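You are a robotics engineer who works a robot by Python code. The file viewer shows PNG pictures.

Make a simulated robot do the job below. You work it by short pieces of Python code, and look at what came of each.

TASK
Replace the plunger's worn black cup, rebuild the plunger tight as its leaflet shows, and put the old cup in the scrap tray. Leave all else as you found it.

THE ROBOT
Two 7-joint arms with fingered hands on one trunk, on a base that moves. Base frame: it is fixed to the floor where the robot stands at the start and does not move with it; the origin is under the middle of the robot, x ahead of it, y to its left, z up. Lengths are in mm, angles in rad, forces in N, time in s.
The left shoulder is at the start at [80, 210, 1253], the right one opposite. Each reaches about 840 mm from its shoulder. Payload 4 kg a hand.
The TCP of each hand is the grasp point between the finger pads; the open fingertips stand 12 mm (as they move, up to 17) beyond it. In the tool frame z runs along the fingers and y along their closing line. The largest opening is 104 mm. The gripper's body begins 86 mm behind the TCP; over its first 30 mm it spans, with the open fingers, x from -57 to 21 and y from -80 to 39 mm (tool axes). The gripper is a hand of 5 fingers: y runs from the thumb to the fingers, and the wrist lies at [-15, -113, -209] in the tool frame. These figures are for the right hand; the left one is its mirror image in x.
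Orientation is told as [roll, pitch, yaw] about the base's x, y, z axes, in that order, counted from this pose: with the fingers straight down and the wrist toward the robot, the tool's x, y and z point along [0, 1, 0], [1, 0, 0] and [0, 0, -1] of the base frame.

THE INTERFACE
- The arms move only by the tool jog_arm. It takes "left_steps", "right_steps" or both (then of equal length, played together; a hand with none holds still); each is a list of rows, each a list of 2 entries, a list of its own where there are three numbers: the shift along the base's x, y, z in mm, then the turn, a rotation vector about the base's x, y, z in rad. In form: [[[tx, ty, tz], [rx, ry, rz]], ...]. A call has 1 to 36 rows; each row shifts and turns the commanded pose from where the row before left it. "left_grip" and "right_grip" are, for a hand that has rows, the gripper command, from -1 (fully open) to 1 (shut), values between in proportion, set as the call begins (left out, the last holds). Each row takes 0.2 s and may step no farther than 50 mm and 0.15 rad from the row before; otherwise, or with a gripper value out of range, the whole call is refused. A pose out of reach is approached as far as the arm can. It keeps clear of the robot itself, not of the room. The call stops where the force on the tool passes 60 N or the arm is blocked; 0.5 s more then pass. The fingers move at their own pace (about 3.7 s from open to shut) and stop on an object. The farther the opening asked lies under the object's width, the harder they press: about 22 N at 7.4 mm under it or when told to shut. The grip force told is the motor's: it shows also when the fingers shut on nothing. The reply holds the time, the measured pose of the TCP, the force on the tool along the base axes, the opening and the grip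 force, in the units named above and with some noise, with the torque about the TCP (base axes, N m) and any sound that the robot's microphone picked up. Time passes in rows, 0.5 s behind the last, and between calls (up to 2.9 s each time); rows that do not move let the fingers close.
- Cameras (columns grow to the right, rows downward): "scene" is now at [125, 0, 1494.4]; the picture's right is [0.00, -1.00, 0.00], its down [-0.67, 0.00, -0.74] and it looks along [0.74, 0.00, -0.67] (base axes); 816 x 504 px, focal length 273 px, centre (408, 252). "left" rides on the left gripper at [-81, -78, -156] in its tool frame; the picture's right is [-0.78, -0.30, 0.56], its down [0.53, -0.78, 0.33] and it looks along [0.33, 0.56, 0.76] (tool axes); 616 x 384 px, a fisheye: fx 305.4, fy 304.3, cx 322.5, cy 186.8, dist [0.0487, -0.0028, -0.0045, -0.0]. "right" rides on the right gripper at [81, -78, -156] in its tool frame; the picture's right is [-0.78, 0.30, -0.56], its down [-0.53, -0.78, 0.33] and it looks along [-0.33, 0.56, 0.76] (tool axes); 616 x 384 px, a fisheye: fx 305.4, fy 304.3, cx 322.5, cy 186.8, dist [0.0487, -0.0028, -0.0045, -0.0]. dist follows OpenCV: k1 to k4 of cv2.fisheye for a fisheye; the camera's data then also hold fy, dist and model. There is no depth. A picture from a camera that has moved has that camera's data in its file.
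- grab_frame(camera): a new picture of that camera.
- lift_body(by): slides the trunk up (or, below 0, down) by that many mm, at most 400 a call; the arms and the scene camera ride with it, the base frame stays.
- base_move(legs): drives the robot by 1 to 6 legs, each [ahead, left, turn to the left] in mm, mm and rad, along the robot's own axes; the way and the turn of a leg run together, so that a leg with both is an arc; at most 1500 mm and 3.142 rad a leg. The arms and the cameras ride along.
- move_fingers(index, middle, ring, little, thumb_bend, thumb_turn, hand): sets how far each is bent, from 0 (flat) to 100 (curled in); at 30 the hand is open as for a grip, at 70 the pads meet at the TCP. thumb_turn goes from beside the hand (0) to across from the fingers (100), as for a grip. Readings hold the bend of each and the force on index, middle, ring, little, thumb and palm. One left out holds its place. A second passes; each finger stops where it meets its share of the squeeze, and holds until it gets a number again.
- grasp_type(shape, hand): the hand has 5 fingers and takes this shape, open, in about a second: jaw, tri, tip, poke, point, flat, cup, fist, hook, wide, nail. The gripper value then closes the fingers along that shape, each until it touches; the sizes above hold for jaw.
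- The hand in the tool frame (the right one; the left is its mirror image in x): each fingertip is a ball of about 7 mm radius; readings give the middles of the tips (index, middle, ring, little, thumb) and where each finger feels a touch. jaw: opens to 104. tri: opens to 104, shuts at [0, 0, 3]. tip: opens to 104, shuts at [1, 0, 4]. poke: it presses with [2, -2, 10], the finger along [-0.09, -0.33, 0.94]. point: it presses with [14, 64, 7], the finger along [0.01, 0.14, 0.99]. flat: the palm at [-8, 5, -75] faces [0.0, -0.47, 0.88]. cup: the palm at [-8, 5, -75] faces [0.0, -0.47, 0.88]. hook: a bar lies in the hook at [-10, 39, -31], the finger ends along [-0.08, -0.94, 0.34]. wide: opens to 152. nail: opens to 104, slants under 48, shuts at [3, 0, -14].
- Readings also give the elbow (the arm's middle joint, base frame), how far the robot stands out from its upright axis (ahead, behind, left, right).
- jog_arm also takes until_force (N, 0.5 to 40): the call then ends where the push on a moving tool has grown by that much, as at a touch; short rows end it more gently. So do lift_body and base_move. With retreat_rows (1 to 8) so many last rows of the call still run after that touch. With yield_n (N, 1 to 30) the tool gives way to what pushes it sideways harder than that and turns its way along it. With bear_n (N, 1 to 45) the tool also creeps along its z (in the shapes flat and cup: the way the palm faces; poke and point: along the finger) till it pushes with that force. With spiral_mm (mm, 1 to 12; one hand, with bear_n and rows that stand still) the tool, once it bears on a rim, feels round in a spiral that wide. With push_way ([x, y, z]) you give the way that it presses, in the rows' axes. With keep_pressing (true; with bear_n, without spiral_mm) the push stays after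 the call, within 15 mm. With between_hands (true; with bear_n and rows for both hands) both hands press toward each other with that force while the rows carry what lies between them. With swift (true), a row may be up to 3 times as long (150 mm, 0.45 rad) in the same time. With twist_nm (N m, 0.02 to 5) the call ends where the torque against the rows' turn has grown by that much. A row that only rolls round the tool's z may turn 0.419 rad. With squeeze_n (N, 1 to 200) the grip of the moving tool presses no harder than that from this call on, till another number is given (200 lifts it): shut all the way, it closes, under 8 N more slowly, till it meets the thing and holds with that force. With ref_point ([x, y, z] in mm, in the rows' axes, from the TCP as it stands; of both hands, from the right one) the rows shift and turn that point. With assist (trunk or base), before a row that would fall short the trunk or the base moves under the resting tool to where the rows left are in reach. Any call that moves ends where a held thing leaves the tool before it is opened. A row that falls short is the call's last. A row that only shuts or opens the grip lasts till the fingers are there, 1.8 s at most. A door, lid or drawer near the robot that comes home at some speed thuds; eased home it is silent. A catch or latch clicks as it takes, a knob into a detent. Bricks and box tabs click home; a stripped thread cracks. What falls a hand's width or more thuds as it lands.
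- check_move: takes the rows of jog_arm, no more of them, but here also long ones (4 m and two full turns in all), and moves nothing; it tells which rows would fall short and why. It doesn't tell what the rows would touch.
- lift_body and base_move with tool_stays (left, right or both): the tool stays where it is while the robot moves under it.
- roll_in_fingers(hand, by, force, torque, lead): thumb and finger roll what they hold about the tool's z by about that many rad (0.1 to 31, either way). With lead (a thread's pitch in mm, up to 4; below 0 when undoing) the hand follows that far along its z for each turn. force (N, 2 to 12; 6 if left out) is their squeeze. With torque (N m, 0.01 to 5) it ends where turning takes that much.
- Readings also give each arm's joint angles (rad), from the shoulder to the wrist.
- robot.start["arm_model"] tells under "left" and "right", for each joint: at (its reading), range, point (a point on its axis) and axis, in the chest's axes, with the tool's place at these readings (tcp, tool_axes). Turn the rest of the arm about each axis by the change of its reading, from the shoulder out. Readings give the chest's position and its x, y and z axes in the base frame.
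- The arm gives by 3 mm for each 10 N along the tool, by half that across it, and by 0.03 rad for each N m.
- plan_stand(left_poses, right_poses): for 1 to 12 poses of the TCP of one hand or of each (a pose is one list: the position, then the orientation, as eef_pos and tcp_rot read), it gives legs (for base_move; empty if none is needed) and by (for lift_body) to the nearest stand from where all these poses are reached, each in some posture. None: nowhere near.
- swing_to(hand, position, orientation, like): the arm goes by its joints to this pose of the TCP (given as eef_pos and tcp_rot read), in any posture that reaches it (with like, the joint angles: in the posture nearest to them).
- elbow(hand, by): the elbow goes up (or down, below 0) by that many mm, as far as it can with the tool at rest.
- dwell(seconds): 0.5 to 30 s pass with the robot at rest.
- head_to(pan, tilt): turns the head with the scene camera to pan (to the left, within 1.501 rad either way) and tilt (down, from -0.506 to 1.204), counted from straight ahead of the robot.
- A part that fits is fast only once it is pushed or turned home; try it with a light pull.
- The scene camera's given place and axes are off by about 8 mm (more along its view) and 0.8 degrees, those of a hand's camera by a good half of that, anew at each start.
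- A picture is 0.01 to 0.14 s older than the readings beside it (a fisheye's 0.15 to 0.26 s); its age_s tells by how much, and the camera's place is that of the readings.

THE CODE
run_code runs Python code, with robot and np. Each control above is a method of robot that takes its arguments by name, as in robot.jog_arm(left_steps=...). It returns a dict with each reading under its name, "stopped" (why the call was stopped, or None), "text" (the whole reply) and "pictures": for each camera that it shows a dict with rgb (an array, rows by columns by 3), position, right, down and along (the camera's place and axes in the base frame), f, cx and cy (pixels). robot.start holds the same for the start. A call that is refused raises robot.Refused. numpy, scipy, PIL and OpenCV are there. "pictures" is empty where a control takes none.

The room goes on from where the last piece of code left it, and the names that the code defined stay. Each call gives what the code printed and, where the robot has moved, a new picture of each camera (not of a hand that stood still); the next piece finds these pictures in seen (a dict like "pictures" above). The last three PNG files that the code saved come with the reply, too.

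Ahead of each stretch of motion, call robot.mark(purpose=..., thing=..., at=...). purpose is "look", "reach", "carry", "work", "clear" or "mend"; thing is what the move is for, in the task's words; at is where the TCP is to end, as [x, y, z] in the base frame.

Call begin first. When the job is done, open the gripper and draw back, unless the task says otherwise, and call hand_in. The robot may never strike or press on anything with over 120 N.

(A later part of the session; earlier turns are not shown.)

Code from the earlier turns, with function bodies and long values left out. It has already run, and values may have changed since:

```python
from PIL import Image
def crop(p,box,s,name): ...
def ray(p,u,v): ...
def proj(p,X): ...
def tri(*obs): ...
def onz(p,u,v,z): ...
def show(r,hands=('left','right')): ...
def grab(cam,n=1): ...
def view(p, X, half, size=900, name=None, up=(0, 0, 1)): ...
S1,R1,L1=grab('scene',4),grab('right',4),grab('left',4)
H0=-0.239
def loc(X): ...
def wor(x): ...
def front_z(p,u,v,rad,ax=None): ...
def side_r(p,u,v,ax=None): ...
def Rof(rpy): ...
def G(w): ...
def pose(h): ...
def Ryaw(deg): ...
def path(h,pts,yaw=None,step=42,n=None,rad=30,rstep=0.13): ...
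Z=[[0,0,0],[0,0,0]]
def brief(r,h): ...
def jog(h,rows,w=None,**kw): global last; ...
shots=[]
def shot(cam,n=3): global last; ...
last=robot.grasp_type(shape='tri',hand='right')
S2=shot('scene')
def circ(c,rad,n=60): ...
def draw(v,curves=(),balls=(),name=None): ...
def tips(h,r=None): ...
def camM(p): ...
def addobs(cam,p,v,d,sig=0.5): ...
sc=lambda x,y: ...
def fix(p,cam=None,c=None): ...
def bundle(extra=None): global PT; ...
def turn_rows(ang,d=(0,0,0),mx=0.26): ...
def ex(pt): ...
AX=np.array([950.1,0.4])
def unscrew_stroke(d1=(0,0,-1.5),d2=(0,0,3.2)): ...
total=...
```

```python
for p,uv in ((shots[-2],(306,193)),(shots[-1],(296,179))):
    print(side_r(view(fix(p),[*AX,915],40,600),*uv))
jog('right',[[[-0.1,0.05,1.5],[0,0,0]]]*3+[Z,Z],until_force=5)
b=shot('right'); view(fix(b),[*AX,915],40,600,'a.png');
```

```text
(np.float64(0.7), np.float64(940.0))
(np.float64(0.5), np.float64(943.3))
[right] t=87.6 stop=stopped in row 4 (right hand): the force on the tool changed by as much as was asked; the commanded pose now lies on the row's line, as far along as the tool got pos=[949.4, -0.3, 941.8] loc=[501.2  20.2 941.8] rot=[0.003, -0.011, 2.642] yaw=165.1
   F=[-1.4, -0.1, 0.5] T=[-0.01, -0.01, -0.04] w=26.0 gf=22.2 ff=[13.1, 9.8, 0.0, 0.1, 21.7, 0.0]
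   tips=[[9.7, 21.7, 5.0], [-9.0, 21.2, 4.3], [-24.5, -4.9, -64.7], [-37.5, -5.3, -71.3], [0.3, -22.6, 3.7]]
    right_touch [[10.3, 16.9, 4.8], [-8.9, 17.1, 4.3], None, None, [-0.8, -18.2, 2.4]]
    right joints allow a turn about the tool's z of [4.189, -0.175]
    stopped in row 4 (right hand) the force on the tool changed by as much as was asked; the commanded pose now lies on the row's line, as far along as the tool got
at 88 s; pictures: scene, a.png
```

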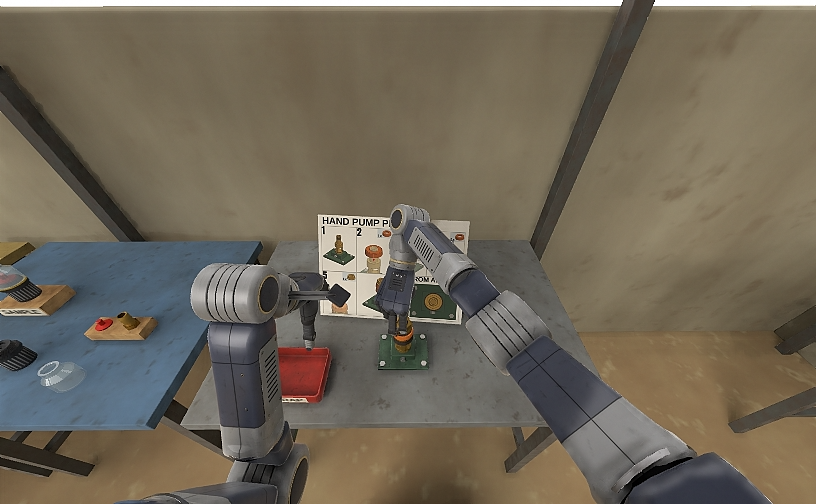

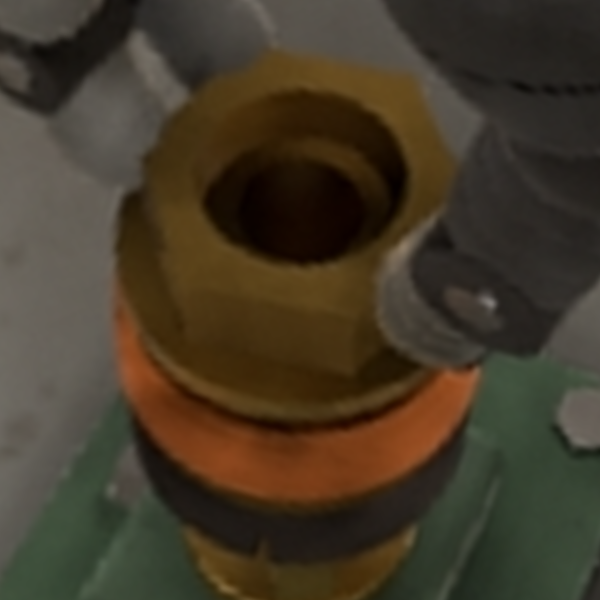

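```python
unscrew_stroke((0.4,-0.3,-2.5),(-0.6,0.5,3.8)); total+=180
print('TOTAL',total,last['right_mean force'])
```

```text
[right] t=89.5 stop=None pos=[949.2, -0.6, 942.0] loc=[501.   19.9 942. ] rot=[0.003, -0.009, 2.642] yaw=165.1
   F=[-0.5, -0.5, 0.3] T=[0.03, 0.01, -0.02] w=54.1 gf=0.0 ff=[0.1, 0.1, 0.0, 0.1, 0.0, 0.0]
   tips=[[9.3, 33.6, 3.8], [-7.7, 34.1, 4.1], [-24.7, -6.9, -55.9], [-37.3, -8.0, -62.0], [-0.3, -34.8, 3.3]]
    right_mean force [-0.14, 0.15, -0.43]
    right joints allow a turn about the tool's z of [4.189, -0.175]
[right] t=92.1 stop=None pos=[949.0, 0.6, 941.3] loc=[500.6  21.  941.3] rot=[-0.001, -0.013, -0.506] yaw=-15.3
   F=[-1.3, 0.7, -0.2] T=[0.0, 0.0, -0.02] w=54.1 gf=0.1 ff=[0.0, 0.0, 0.0, 0.1, 0.0, 0.0]
   tips=[[9.3, 33.6, 3.8], [-7.7, 34.1, 4.1], [-24.7, -6.9, -55.9], [-37.3, -8.0, -62.0], [-0.3, -34.8, 3.3]]
    right joints allow a turn about the tool's z of [0.873, -3.491]
[right] t=93.8 stop=None pos=[949.4, -1.1, 939.5] loc=[501.3  19.4 939.5] rot=[0.001, -0.012, -0.503] yaw=-15.1
   F=[2.5, -1.3, 0.1] T=[0.0, -0.07, 0.03] w=29.0 gf=22.1 ff=[10.1, 11.2, 0.0, 0.0, 18.7, 0.1]
   tips=[[8.2, 22.2, 4.6], [-9.3, 21.8, 4.0], [-25.2, -6.3, -60.0], [-36.3, -8.0, -65.7], [0.4, -22.7, 3.5]]
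    right_mean force [1.2, -0.61, 0.03]
    right_touch [[7.9, 17.2, 3.5], [-9.1, 18.3, 4.2], None, None, [-0.3, -18.1, 3.0]]
    right joints allow a turn about the tool's z of [0.873, -3.491]
[right] t=96.7 stop=None pos=[948.6, 0.7, 942.6] loc=[500.1  21.  942.6] rot=[0.0, -0.011, 2.641] yaw=165.0
   F=[2.3, 1.6, -1.4] T=[0.0, -0.03, 0.03] w=27.8 gf=22.3 ff=[9.3, 10.5, 0.0, 0.0, 21.7, 0.0]
   tips=[[9.6, 21.8, 4.0], [-8.5, 20.6, 4.0], [-24.8, -5.3, -67.0], [-37.1, -4.9, -69.6], [-0.6, -24.7, 2.3]]
    right_mean force [2.75, 0.88, -1.58]
    right_touch [[9.1, 16.6, 4.2], [-9.2, 17.5, 3.8], None, None, [0.0, -19.2, 3.0]]
    right joints allow a turn about the tool's z of [4.189, -0.175]
TOTAL 1575 [2.75, 0.88, -1.58]
at 97 s; pictures: scene, a.png
```

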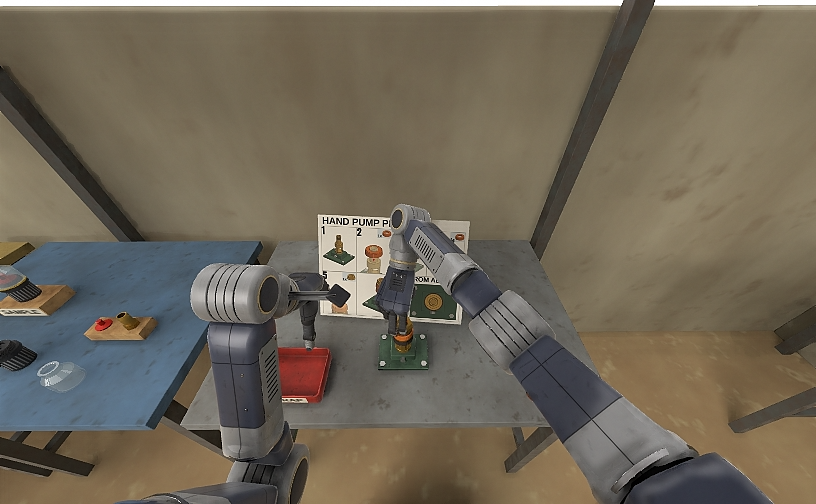

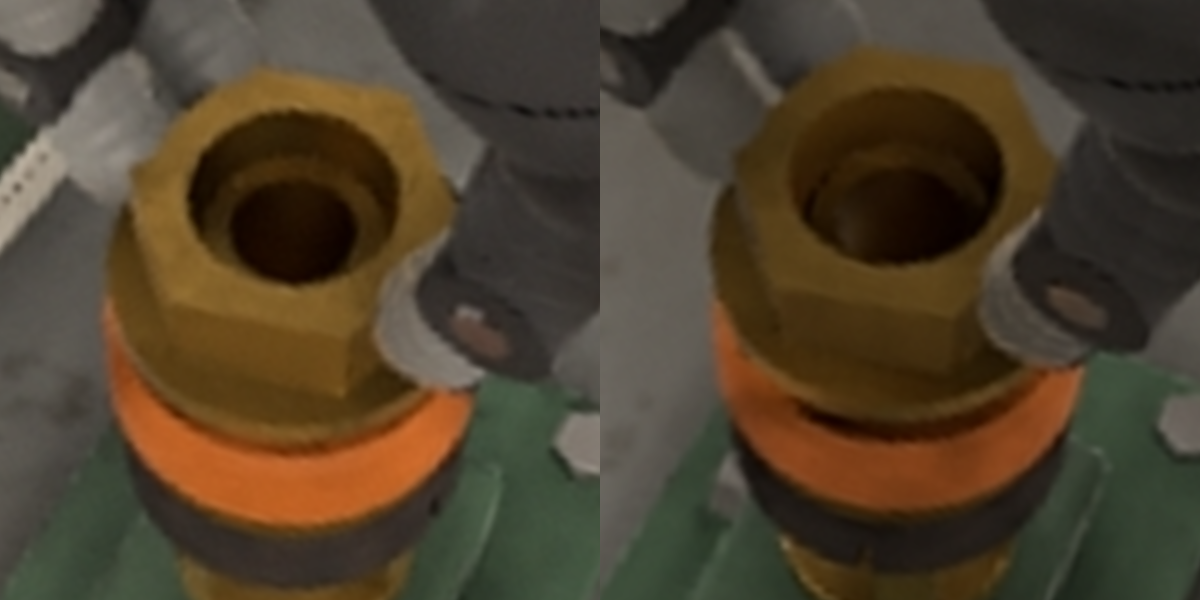

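```python
jog('right',[[[0.3,0.1,2],[0,0,0]]]*2+[[[0,0,4],[0,0,0]]]*4,until_force=6)
b=shot('right'); view(fix(b),[*AX,930],45,800,'a.png');
S3=fix(shot('scene'))
for z in (800,803,806):
    print(z,'leafBR',loc(onz(fix(R1,'right'),243,185,z)),loc(onz(fix(L1,'left'),558,71,z)))
print(tri((fix(R1,'right'),243,185),(fix(L1,'left'),558,71)))
print('newcup',tri((fix(R1,'right'),289.5,357),(S3,538,391)),loc(tri((fix(R1,'right'),289.5,357),(S3,538,391))[0]))
crop(S2,(500,360,580,420),12,'b.png')
```

```text
[right] t=98.7 stop=None pos=[948.1, 0.6, 963.9] loc=[499.7  20.8 963.9] rot=[0.001, -0.01, 2.633] yaw=164.6
   F=[0.2, -0.2, -1.3] T=[-0.02, -0.01, 0.01] w=27.8 gf=22.2 ff=[10.2, 10.5, 0.0, 0.0, 20.5, 0.0]
   tips=[[9.6, 21.8, 4.0], [-8.5, 20.6, 4.0], [-24.8, -5.3, -67.0], [-37.1, -4.9, -69.6], [-0.6, -24.7, 2.3]]
    right_touch [[8.8, 17.5, 4.2], [-8.8, 17.4, 4.0], None, None, [0.1, -18.9, 1.9]]
    right joints allow a turn about the tool's z of [3.491, -0.175]
800 leafBR [ 591.3 -143.6  800. ] [ 591.3 -146.1  800. ]
803 leafBR [ 589.7 -143.2  803. ] [ 589.6 -144.2  803. ]
806 leafBR [ 588.1 -142.8  806. ] [ 587.9 -142.5  806. ]
(array([ 995.6, -179.4,  805.3]), [0.0, 0.0])
newcup (array([ 775.5, -287.6,  813.3]), [1.4, 1.4]) [ 400.2 -300.1  813.3]
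at 99 s; pictures: scene, right, a.png, b.png
```

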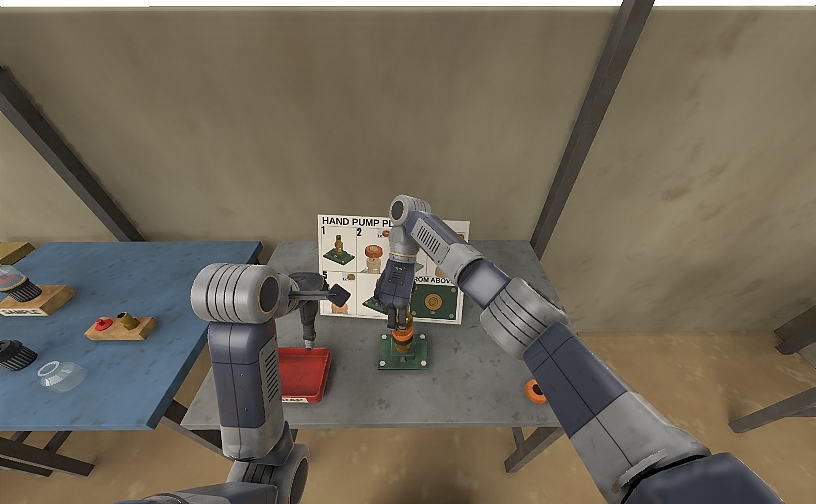

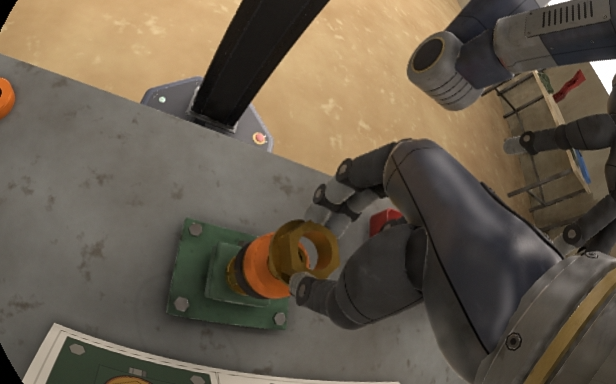

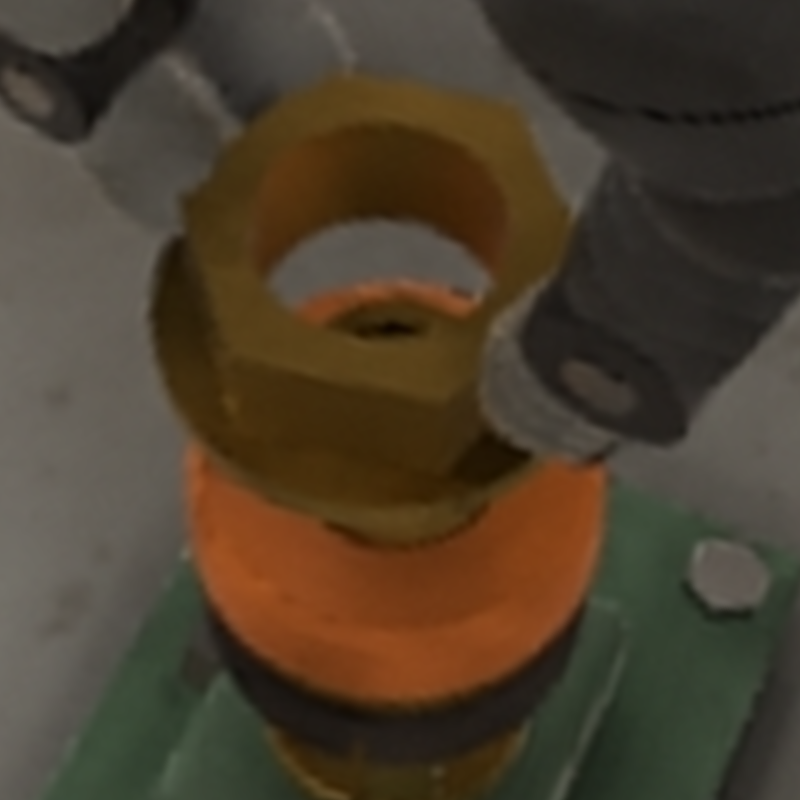

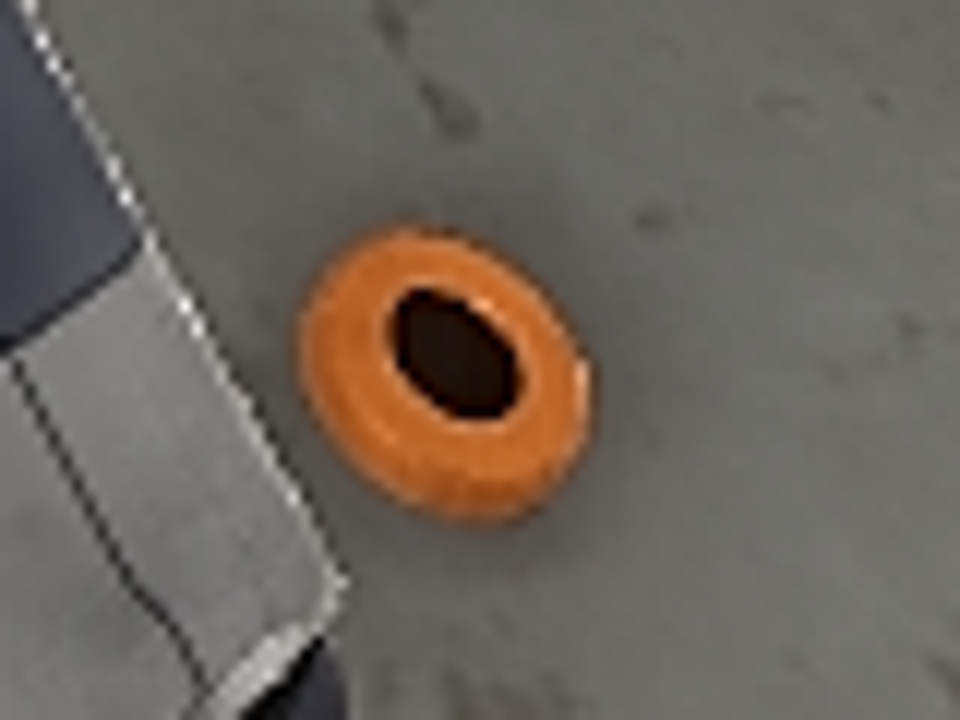

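```python
NUT=wor([490,-195,0])[:2]
robot.mark(purpose='carry',thing='plunger nut',at=[*map(float,NUT),820.])
rows=path('right',[wor([497,-60,975]),[*NUT,930],[*NUT,836]],60,rad=60,rstep=0.14)
print(len(rows),robot.check_move(right_steps=rows)['text'])
jog('right',rows)
jog('right',[[[0,0,-3],[0,0,0]]]*3+[[[0,0,-1.5],[0,0,0]]]*12,until_force=4)
b=shot('right'); view(fix(b),[*NUT,815],45,800,'a.png');
```

```text
15 every row is in reach
right fingertips at the last pose, as now bent (base frame): [[895.0, -186.0, 832.0], [908.0, -198.0, 832.0], [902.0, -228.0, 902.0], [911.0, -236.0, 906.0], [871.0, -225.0, 833.0]]
[right] t=102.9 stop=None pos=[886.1, -209.0, 835.5] loc=[ 489.1 -197.5  835.5] rot=[0.004, 0.003, 0.816] yaw=60.4
   F=[-0.1, 0.3, -1.1] T=[-0.03, -0.02, 0.02] w=27.3 gf=22.2 ff=[9.4, 11.2, 0.1, 0.1, 20.8, 0.0]
   tips=[[9.6, 21.8, 4.0], [-8.2, 21.3, 4.5], [-24.8, -5.3, -67.0], [-37.1, -4.9, -69.6], [-0.6, -24.7, 2.3]]
    right_touch [[8.8, 17.7, 4.1], [-7.9, 17.3, 4.0], None, None, [-0.3, -19.1, 2.9]]
    right joints allow a turn about the tool's z of [2.618, -2.269]
[right] t=105.9 stop=stopped in row 13 (right hand): the force on the tool changed by as much as was asked; the commanded pose now lies on the row's line, as far along as the tool got pos=[888.2, -208.0, 818.1] loc=[ 490.9 -196.1  818.1] rot=[0.004, 0.001, 0.819] yaw=60.6
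   F=[-0.6, 0.6, -0.1] T=[0.02, -0.02, 0.01] w=27.6 gf=21.9 ff=[10.0, 11.3, 0.0, 0.0, 21.1, 0.1]
   tips=[[9.6, 21.8, 4.0], [-8.2, 21.3, 4.5], [-24.8, -5.3, -67.0], [-37.1, -4.9, -69.6], [0.7, -23.7, 3.0]]
    right_touch [[9.3, 16.3, 3.9], [-8.6, 17.1, 4.1], None, None, [0.8, -19.8, 3.7]]
    right joints allow a turn about the tool's z of [4.189, -2.269]
    stopped in row 13 (right hand) the force on the tool changed by as much as was asked; the commanded pose now lies on the row's line, as far along as the tool got
at 106 s; pictures: scene, right, a.png
```

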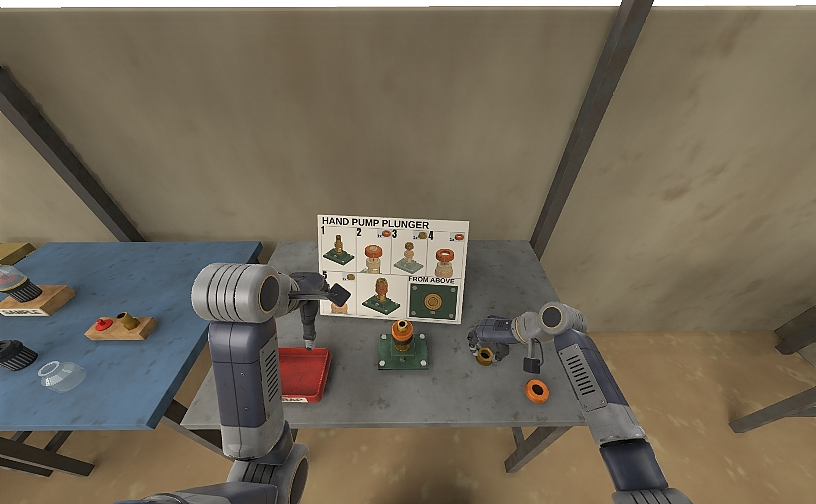

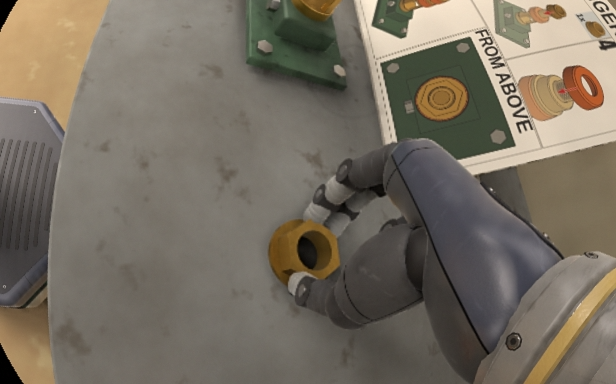

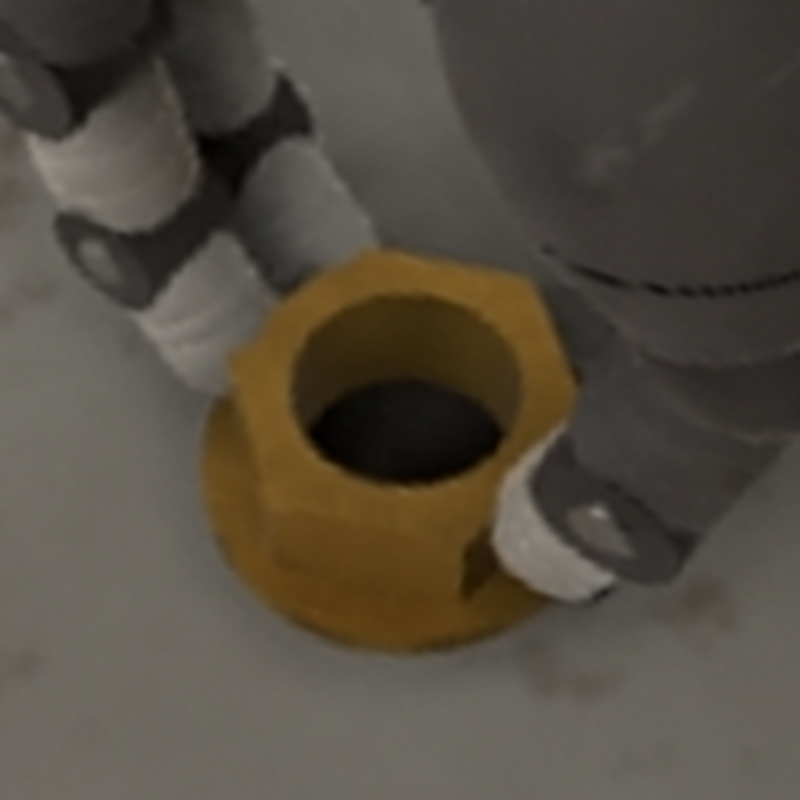

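```python
NUTPOSE=(np.array([887.5,-208.3,818.3]),60.5)
def both(lr,rr,lw=None,rw=None,**kw):
    global last
    n=max(len(lr),len(rr)); a=dict(left_steps=lr+[Z]*(n-len(lr)),right_steps=rr+[Z]*(n-len(rr)))
    c=robot.check_move(**a)['text']
    if not c.startswith('every row'): print('NOT MOVED',c); return None
    if lw is not None: a['left_grip']=G(lw)
    if rw is not None: a['right_grip']=G(rw)
    last=robot.jog_arm(**a,**kw); brief(last,'left'); brief(last,'right'); return last
robot.mark(purpose='clear',thing='plunger nut',at=[*map(float,wor([490,-185,950]))])
jog('right',[Z]*3+path('right',[[*NUTPOSE[0][:2],850]],n=3)[:2]+[[[*map(float,(wor([490,-185,950])-np.array([*NUTPOSE[0][:2],842]))*w)],[0,0,float(np.radians(-40)*w)]] for w in (.17,.2,.2,.2,.15,.08)],w=60)
robot.mark(purpose='reach',thing='upper orange cup',at=[*map(float,AX),913.])
last=robot.grasp_type(shape='tri',hand='left')
rows=path('left',[[*AX,1000],[*AX,914]],-30,rad=45,step=35)
print(robot.check_move(left_steps=rows)['text'])
jog('left',rows,w=72)
Lp=shot('left'); Rp=shot('right')
for p,nm in ((Lp,'a.png'),(Rp,'b.png')):
    vv=view(fix(p),[*AX,900],60,1000); draw(vv,[circ([*AX,935],7.5)],tips('left'),nm)
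```

```text
[right] t=109.5 stop=None pos=[889.5, -195.2, 947.2] loc=[ 489.1 -183.3  947.2] rot=[0.0, 0.003, 0.114] yaw=20.2
   F=[0.0, 0.1, 1.1] T=[0.02, 0.02, -0.01] w=60.3 gf=0.0 ff=[0.1, 0.0, 0.0, 0.1, 0.0, 0.0]
   tips=[[8.6, 36.6, 4.0], [-9.1, 36.4, 3.7], [-24.8, -6.9, -55.0], [-37.7, -7.9, -62.4], [0.4, -38.0, 2.3]]
    right joints allow a turn about the tool's z of [1.222, -3.316]
every row is in reach
left fingertips at the last pose, as now bent (base frame): [[986.0, -45.0, 912.0], [998.0, -33.0, 911.0], [961.0, 24.0, 968.0], [968.0, 34.0, 971.0], [907.0, 42.0, 912.0]]
[left] t=113.4 stop=None pos=[948.3, 3.2, 917.5] loc=[499.3  23.4 917.5] rot=[0.001, 0.002, -0.76] yaw=-29.9
   F=[-0.2, -0.4, 1.2] T=[0.02, 0.0, 0.0] w=71.3 gf=0.1 ff=[0.0, 0.1, 0.1, 0.0, 0.0, 0.1]
   tips=[[-8.5, 42.7, 4.2], [8.2, 42.8, 3.5], [25.3, -6.9, -55.2], [35.7, -7.9, -61.9], [0.0, -43.8, 2.9]]
    left joints allow a turn about the tool's z of [3.142, -3.142]
at 113 s; pictures: scene, right, left, a.png, b.png
```

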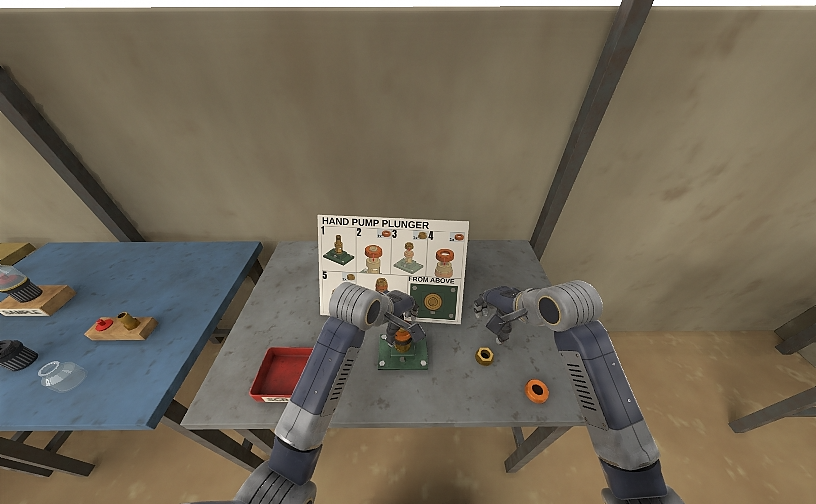

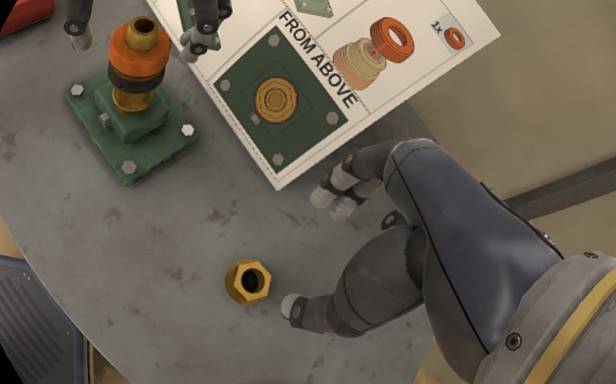

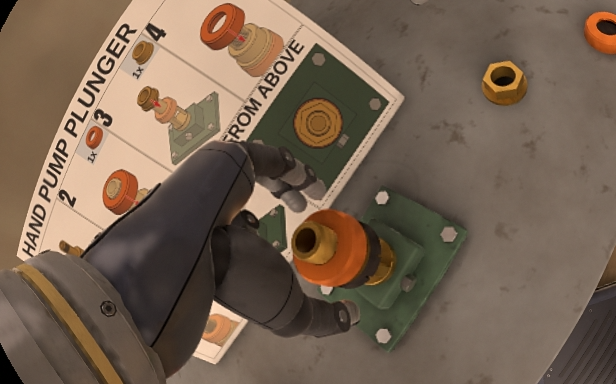

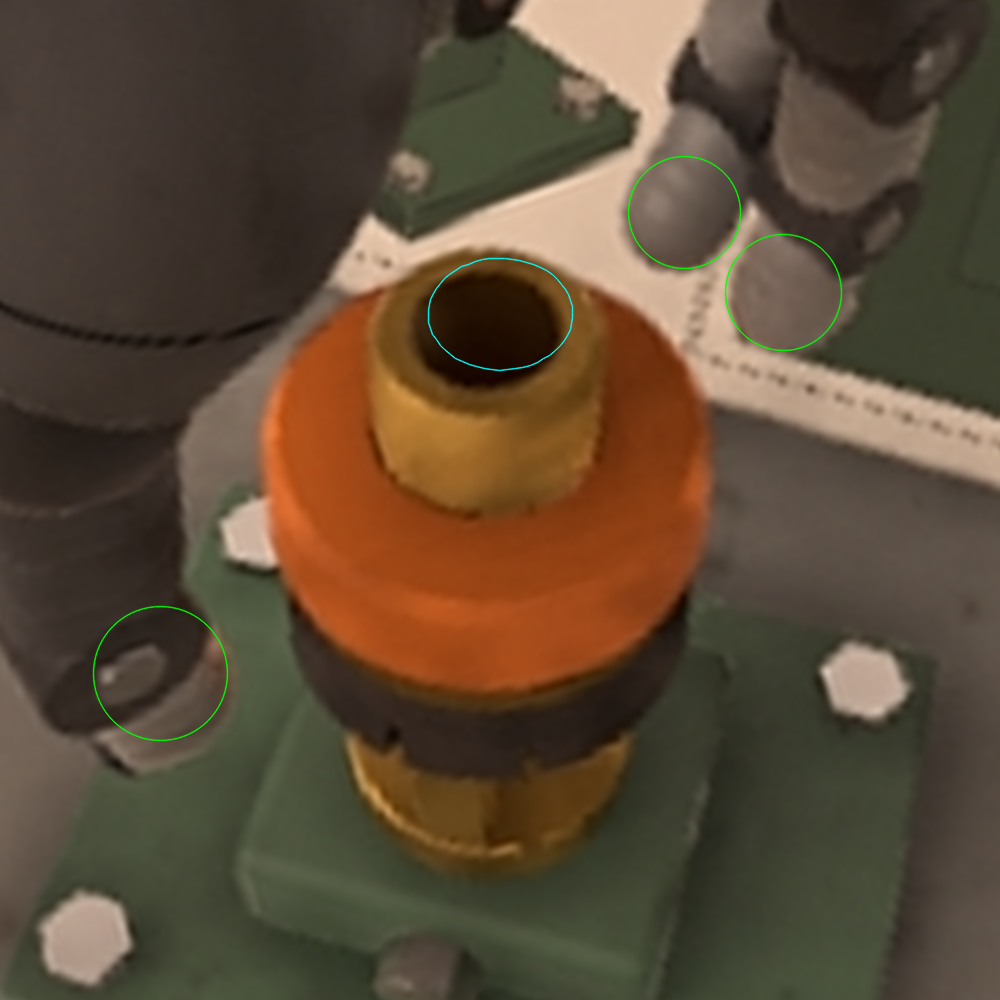

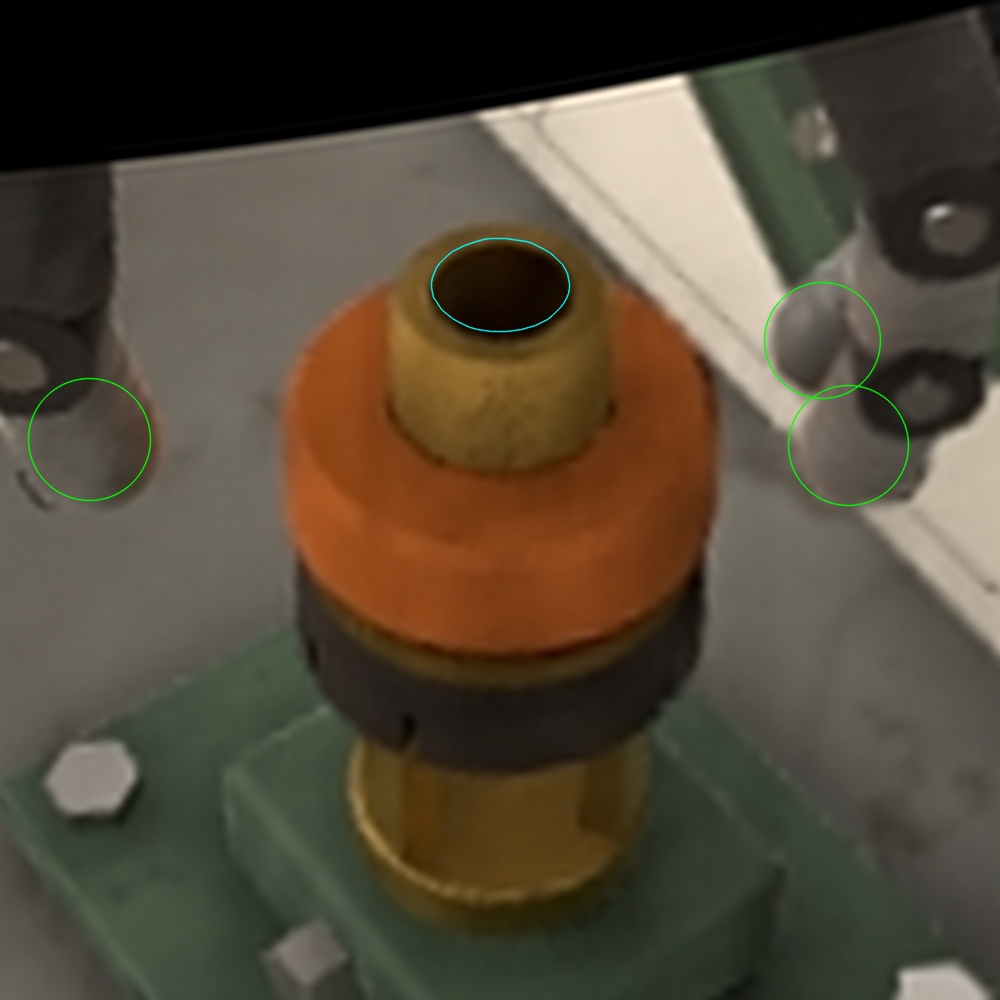

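```python
CAMT={'right':np.array([81,-78,-156.]),'left':np.array([-81,-78,-156.])}
def tcp_from(p):
    h=p['cam']; return np.array(p['position'])-Rof(p['read'][h+'_tcp_rot'])@CAMT[h]
print('tcp',tcp_from(Lp), seen['left']['position'],Lp['position'])
for h in ('left','right'):
    print(h,np.array([Rof(p['read'][h+'_tcp_rot']).T@(p['position']-np.array(p['read'][h+'_eef_pos'])) for p in shots if p['cam']==h]).round(1).tolist())
vv=view(fix(Rp),[*AX,900],60,1000); vl=view(fix(Lp),[*AX,900],60,1000)
print('cup r',side_r(vv,283,440),side_r(vv,719,440),'stem',side_r(vv,392,350),side_r(vv,613,350))
for n,v,rad in (('stem/cup top',475,12.3),('cup edge',540,24),('cup2 bottom',652,25),('spacer bottom',686,24),('cup1 bottom',773,25)):
    print(n,front_z(vv,500,v,rad))
print('top',tri((vv,501,288),(vl,489,326)))
```

```text
tcp [947.121   1.604 917.125] [ 834.9   -3.7 1073.2] [ 834.9   -3.7 1073.2]
left [[-80.7, -76.7, -153.1], [-80.6, -76.8, -153.2], [-82.5, -78.6, -153.8], [-83.0, -77.8, -155.6]]
right [[82.3, -77.2, -154.9], [83.0, -77.6, -155.3], [82.4, -78.0, -154.5], [82.4, -76.5, -155.7], [80.5, -76.9, -154.1], [82.6, -77.8, -154.7], [79.6, -75.3, -153.6], [83.8, -76.4, -155.0], [80.5, -77.9, -154.7], [81.3, -78.1, -155.1], [80.9, -74.1, -155.6], [82.1, -78.9, -154.7], [82.1, -78.4, -154.2], [80.9, -78.9, -155.2], [81.2, -76.0, -155.2], [83.4, -78.8, -155.3], [79.7, -76.2, -154.9], [81.7, -78.7, -154.6], [80.4, -75.7, -154.7], [79.5, -75.5, -154.9], [83.8, -77.8, -155.8], [81.1, -77.0, -154.9], [81.2, -77.3, -154.1], [82.2, -77.1, -155.8], [82.6, -78.1, -157.1]]
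cup r (np.float64(25.1), np.float64(913.9)) (np.float64(25.3), np.float64(913.9)) stem (np.float64(12.1), np.float64(925.7)) (np.float64(12.6), np.float64(925.8))
stem/cup top 917.6
cup edge 920.0
cup2 bottom 902.1
spacer bottom 894.6
cup1 bottom 879.0
top (array([951.2,   1.6, 932.2]), [0.6, 0.6])
at 113 s; pictures: none, as the robot has not moved
```

```python
print(np.array([930.7,169.5,1043.5])+np.sum([x[0] for x in rows],0))
robot.mark(purpose='reach',thing='upper orange cup',at=[*map(float,AX),914.5])
jog('left',[[[1.0,-0.8,-1.3],[0,0,0]]]*2+[Z]*5,w=0,squeeze_n=12)
Lp=shot('left'); Rp=shot('right')
Image.fromarray(np.hstack([draw(view(fix(p),[*AX,905],55,700),[],tips('left')) for p in (Lp,Rp)])).save('a.png')
```

```text
[949.9   0.6 914.1]
[left] t=115.3 stop=None pos=[952.2, 0.7, 913.3] loc=[503.6  21.8 913.3] rot=[-0.002, 0.003, -0.759] yaw=-29.8
   F=[0.7, 0.0, -0.3] T=[-0.02, 0.0, 0.03] w=43.8 gf=12.1 ff=[5.8, 5.2, 0.0, 0.0, 11.3, 0.1]
   tips=[[-9.2, 27.8, 3.2], [8.6, 28.4, 3.7], [24.8, -7.4, -59.5], [35.5, -6.5, -66.3], [0.2, -30.6, 3.2]]
    left_mean force [-0.22, 0.32, -0.05]
    left_touch [[-7.6, 24.1, 3.9], [6.8, 22.9, 4.4], None, None, [-0.5, -26.0, 2.9]]
    left joints allow a turn about the tool's z of [2.967, -3.142]
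at 115 s; pictures: scene, left, a.png
```

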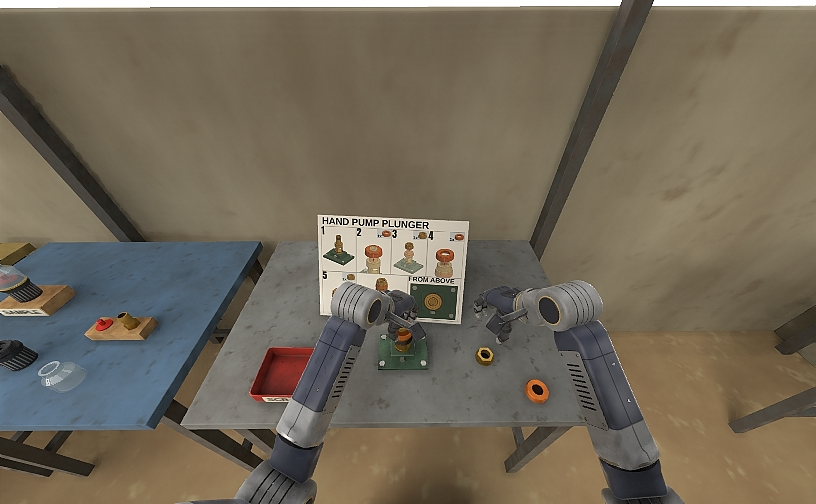

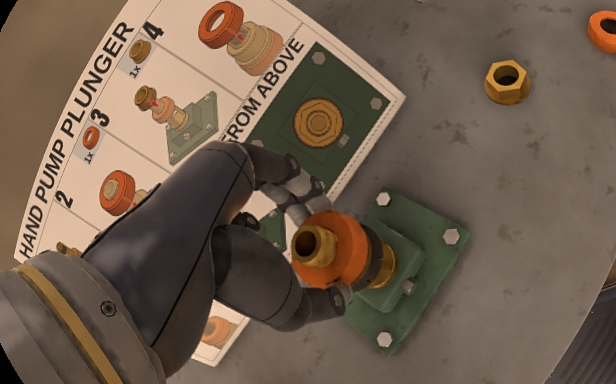

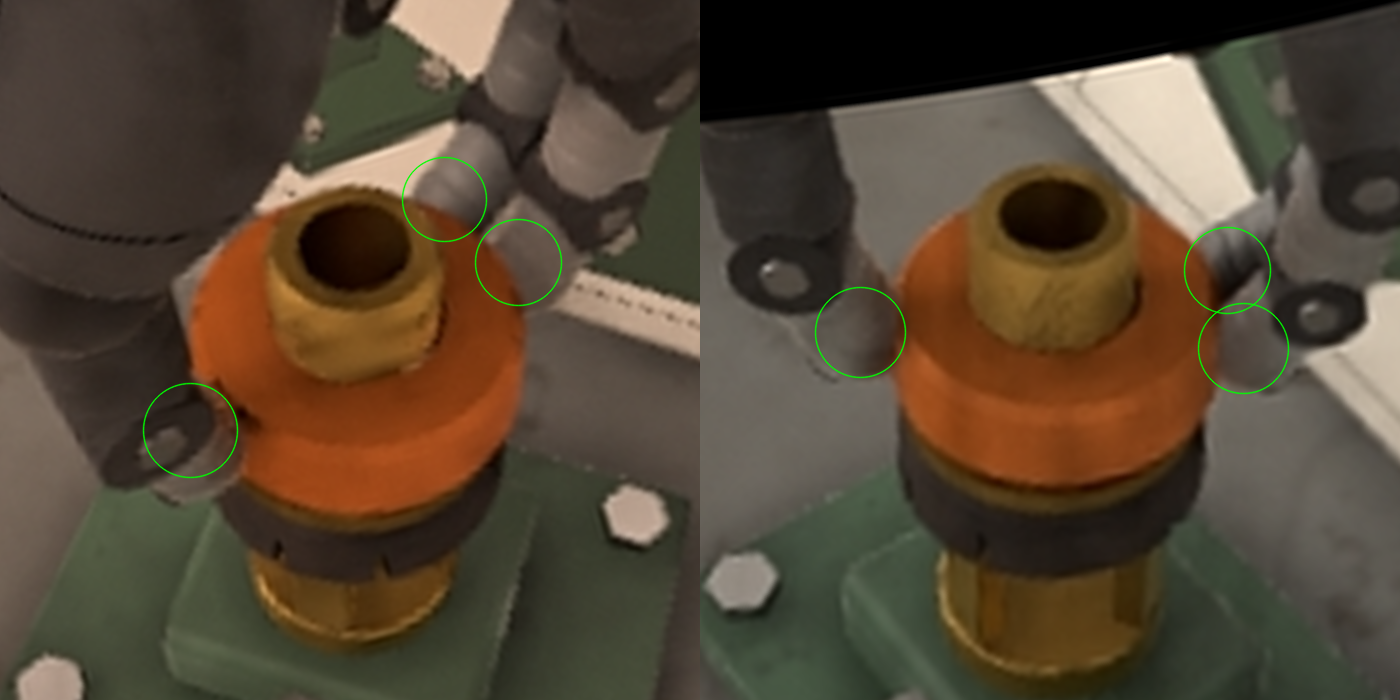

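```python
Lgrip=Lp
robot.mark(purpose='work',thing='upper orange cup',at=[951.5,0.3,955.])
jog('left',[[[-0.2,0.2,2.5],[0,0,0]]]*2+[[[0,0,5],[0,0,0]]]*7,until_force=8)
Lhover=Lp=shot('left'); Rp=shot('right')
Image.fromarray(np.hstack([draw(view(fix(p),[*AX,920],55,700),[],[]) for p in (Lp,Rp)])).save('a.png')
```

```text
[left] t=117.5 stop=None pos=[949.4, -0.3, 952.8] loc=[501.2  20.2 952.8] rot=[-0.002, 0.003, -0.759] yaw=-29.8
   F=[-0.4, -0.2, 0.5] T=[-0.02, 0.04, 0.02] w=42.8 gf=11.3 ff=[5.8, 5.1, 0.0, 0.0, 11.0, 0.0]
   tips=[[-9.2, 27.8, 3.2], [8.6, 28.4, 3.7], [25.2, -5.9, -66.5], [36.6, -5.9, -70.7], [0.2, -30.6, 3.2]]
    left_touch [[-8.3, 23.9, 3.4], [5.7, 23.6, 4.2], None, None, [-0.5, -26.3, 3.9]]
    left joints allow a turn about the tool's z of [3.142, -3.142]
at 118 s; pictures: scene, left, a.png
```

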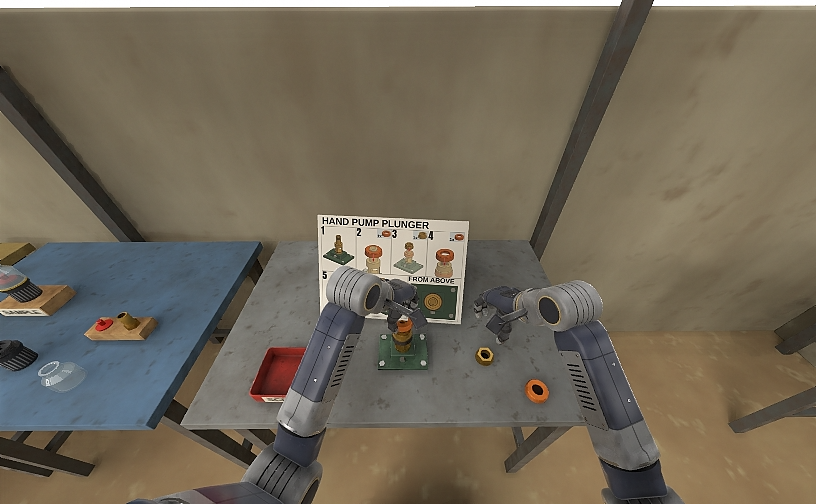

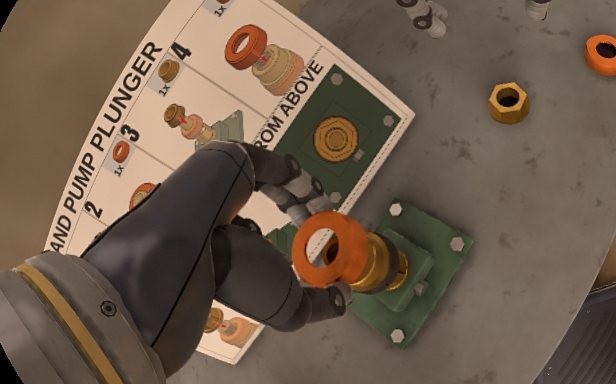

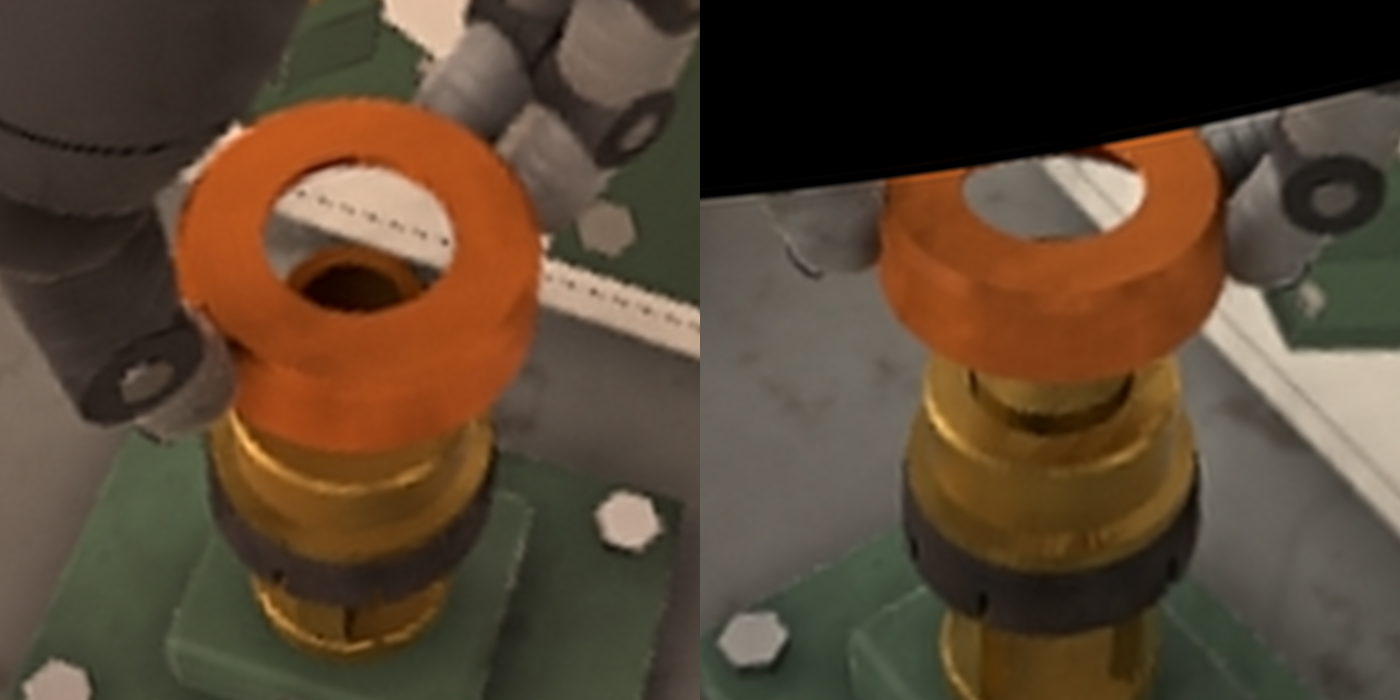

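```python
EST={'left':[np.array([950.2,0.6,953.3]),0.3,-30.0],'right':[(np.array(last['right_eef_pos'])+[889.5,-195.2,947.2])/2,0.5,20.2]}
CUM={'left':np.zeros(3),'right':np.zeros(3)}
def track(h,rows,r):
    e=EST[h]; m=np.array(r[h+'_eef_pos']); my=np.degrees(r[h+'_tcp_rot'][2]-H0)
    if rows and r['stopped']: e[0],e[1],e[2]=m,1.0,my; return
    if rows:
        d=np.sum([x[0] for x in rows],0); e[0]=e[0]+d; CUM[h]+=d; e[1]+=0.15; e[2]+=np.degrees(sum(x[1][2] for x in rows))
    if np.linalg.norm(m-e[0])>5: print('!!',h,'off by',m-e[0]); e[0],e[1]=m,1.0
    if abs(my-e[2])>1.5: e[2]=my
    k=e[1]/(e[1]+1.0); e[0]=e[0]+k*(m-e[0]); e[1]*=1-k
def pose(h): return EST[h][0].copy(),Ryaw(EST[h][2])
def jog(h,rows,w=None,**kw):
    global last
    a={h+'_steps':rows}
    if w is not None: a[h+'_grip']=G(w)
    last=robot.jog_arm(**a,**kw); brief(last,h)
    for k in EST: track(k,rows if k==h else None,last)
    print('   est',EST[h][0]); return last
def both(lr,rr,lw=None,rw=None,**kw):
    global last
    n=max(len(lr),len(rr)); a=dict(left_steps=lr+[Z]*(n-len(lr)),right_steps=rr+[Z]*(n-len(rr)))
    c=robot.check_move(**a)['text']
    if 'fall short' in c: raise RuntimeError('NOT MOVED '+c)
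    if lw is not None: a['left_grip']=G(lw)
    if rw is not None: a['right_grip']=G(rw)
    last=robot.jog_arm(**a,**kw); brief(last,'left'); brief(last,'right'); track('left',lr,last); track('right',rr,last); print(EST); return last
robot.mark(purpose='reach',thing='plunger spacer',at=[*map(float,AX),913.])
both(path('left',[wor([495,110,965]),wor([440,450,975])],-10),[Z]+path('right',[wor([494,-100,975]),[*AX,975],[*AX,913]],30,step=32,rad=20)+[Z])
Rp=shot('right'); draw(view(fix(Rp),[*AX,905],55,900),[circ([*AX,935],7.5),circ([*AX,914.5],20)],tips('right'),'a.png');
```

```text
[left] t=121.1 stop=None pos=[990.3, 428.9, 971.9] loc=[439.3 446.9 971.9] rot=[0.001, -0.003, -0.413] yaw=-10.0
   F=[1.0, -0.5, -0.4] T=[-0.02, 0.01, 0.01] w=42.8 gf=12.0 ff=[5.8, 5.2, 0.0, 0.0, 11.0, 0.1]
   tips=[[-9.2, 27.8, 3.2], [8.6, 28.4, 3.7], [25.2, -5.9, -66.5], [36.6, -5.9, -70.7], [0.2, -30.6, 3.2]]
    left_touch [[-7.7, 24.1, 4.2], [6.6, 22.2, 3.4], None, None, [-0.9, -26.9, 3.4]]
    left joints allow a turn about the tool's z of [2.793, -4.014]
[right] t=121.1 stop=None pos=[949.4, -0.1, 912.6] loc=[501.1  20.4 912.6] rot=[0.008, 0.006, 0.286] yaw=30.1
   F=[0.3, 0.2, -0.5] T=[0.01, 0.02, 0.0] w=60.3 gf=0.0 ff=[0.0, 0.0, 0.0, 0.0, 0.0, 0.0]
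   tips=[[8.6, 36.6, 4.0], [-9.1, 36.4, 3.7], [-24.8, -6.9, -55.0], [-37.7, -7.9, -62.4], [0.4, -38.0, 2.3]]
    right joints allow a turn about the tool's z of [1.571, -2.443]
{'left': [array([991.281, 430.864, 974.038]), 0.3103448275862069, np.float64(-10.0)], 'right': [array([949.824,   0.203, 912.842]), 0.39393939393939387, np.float64(30.0)]}
at 121 s; pictures: scene, right, left, a.png
```

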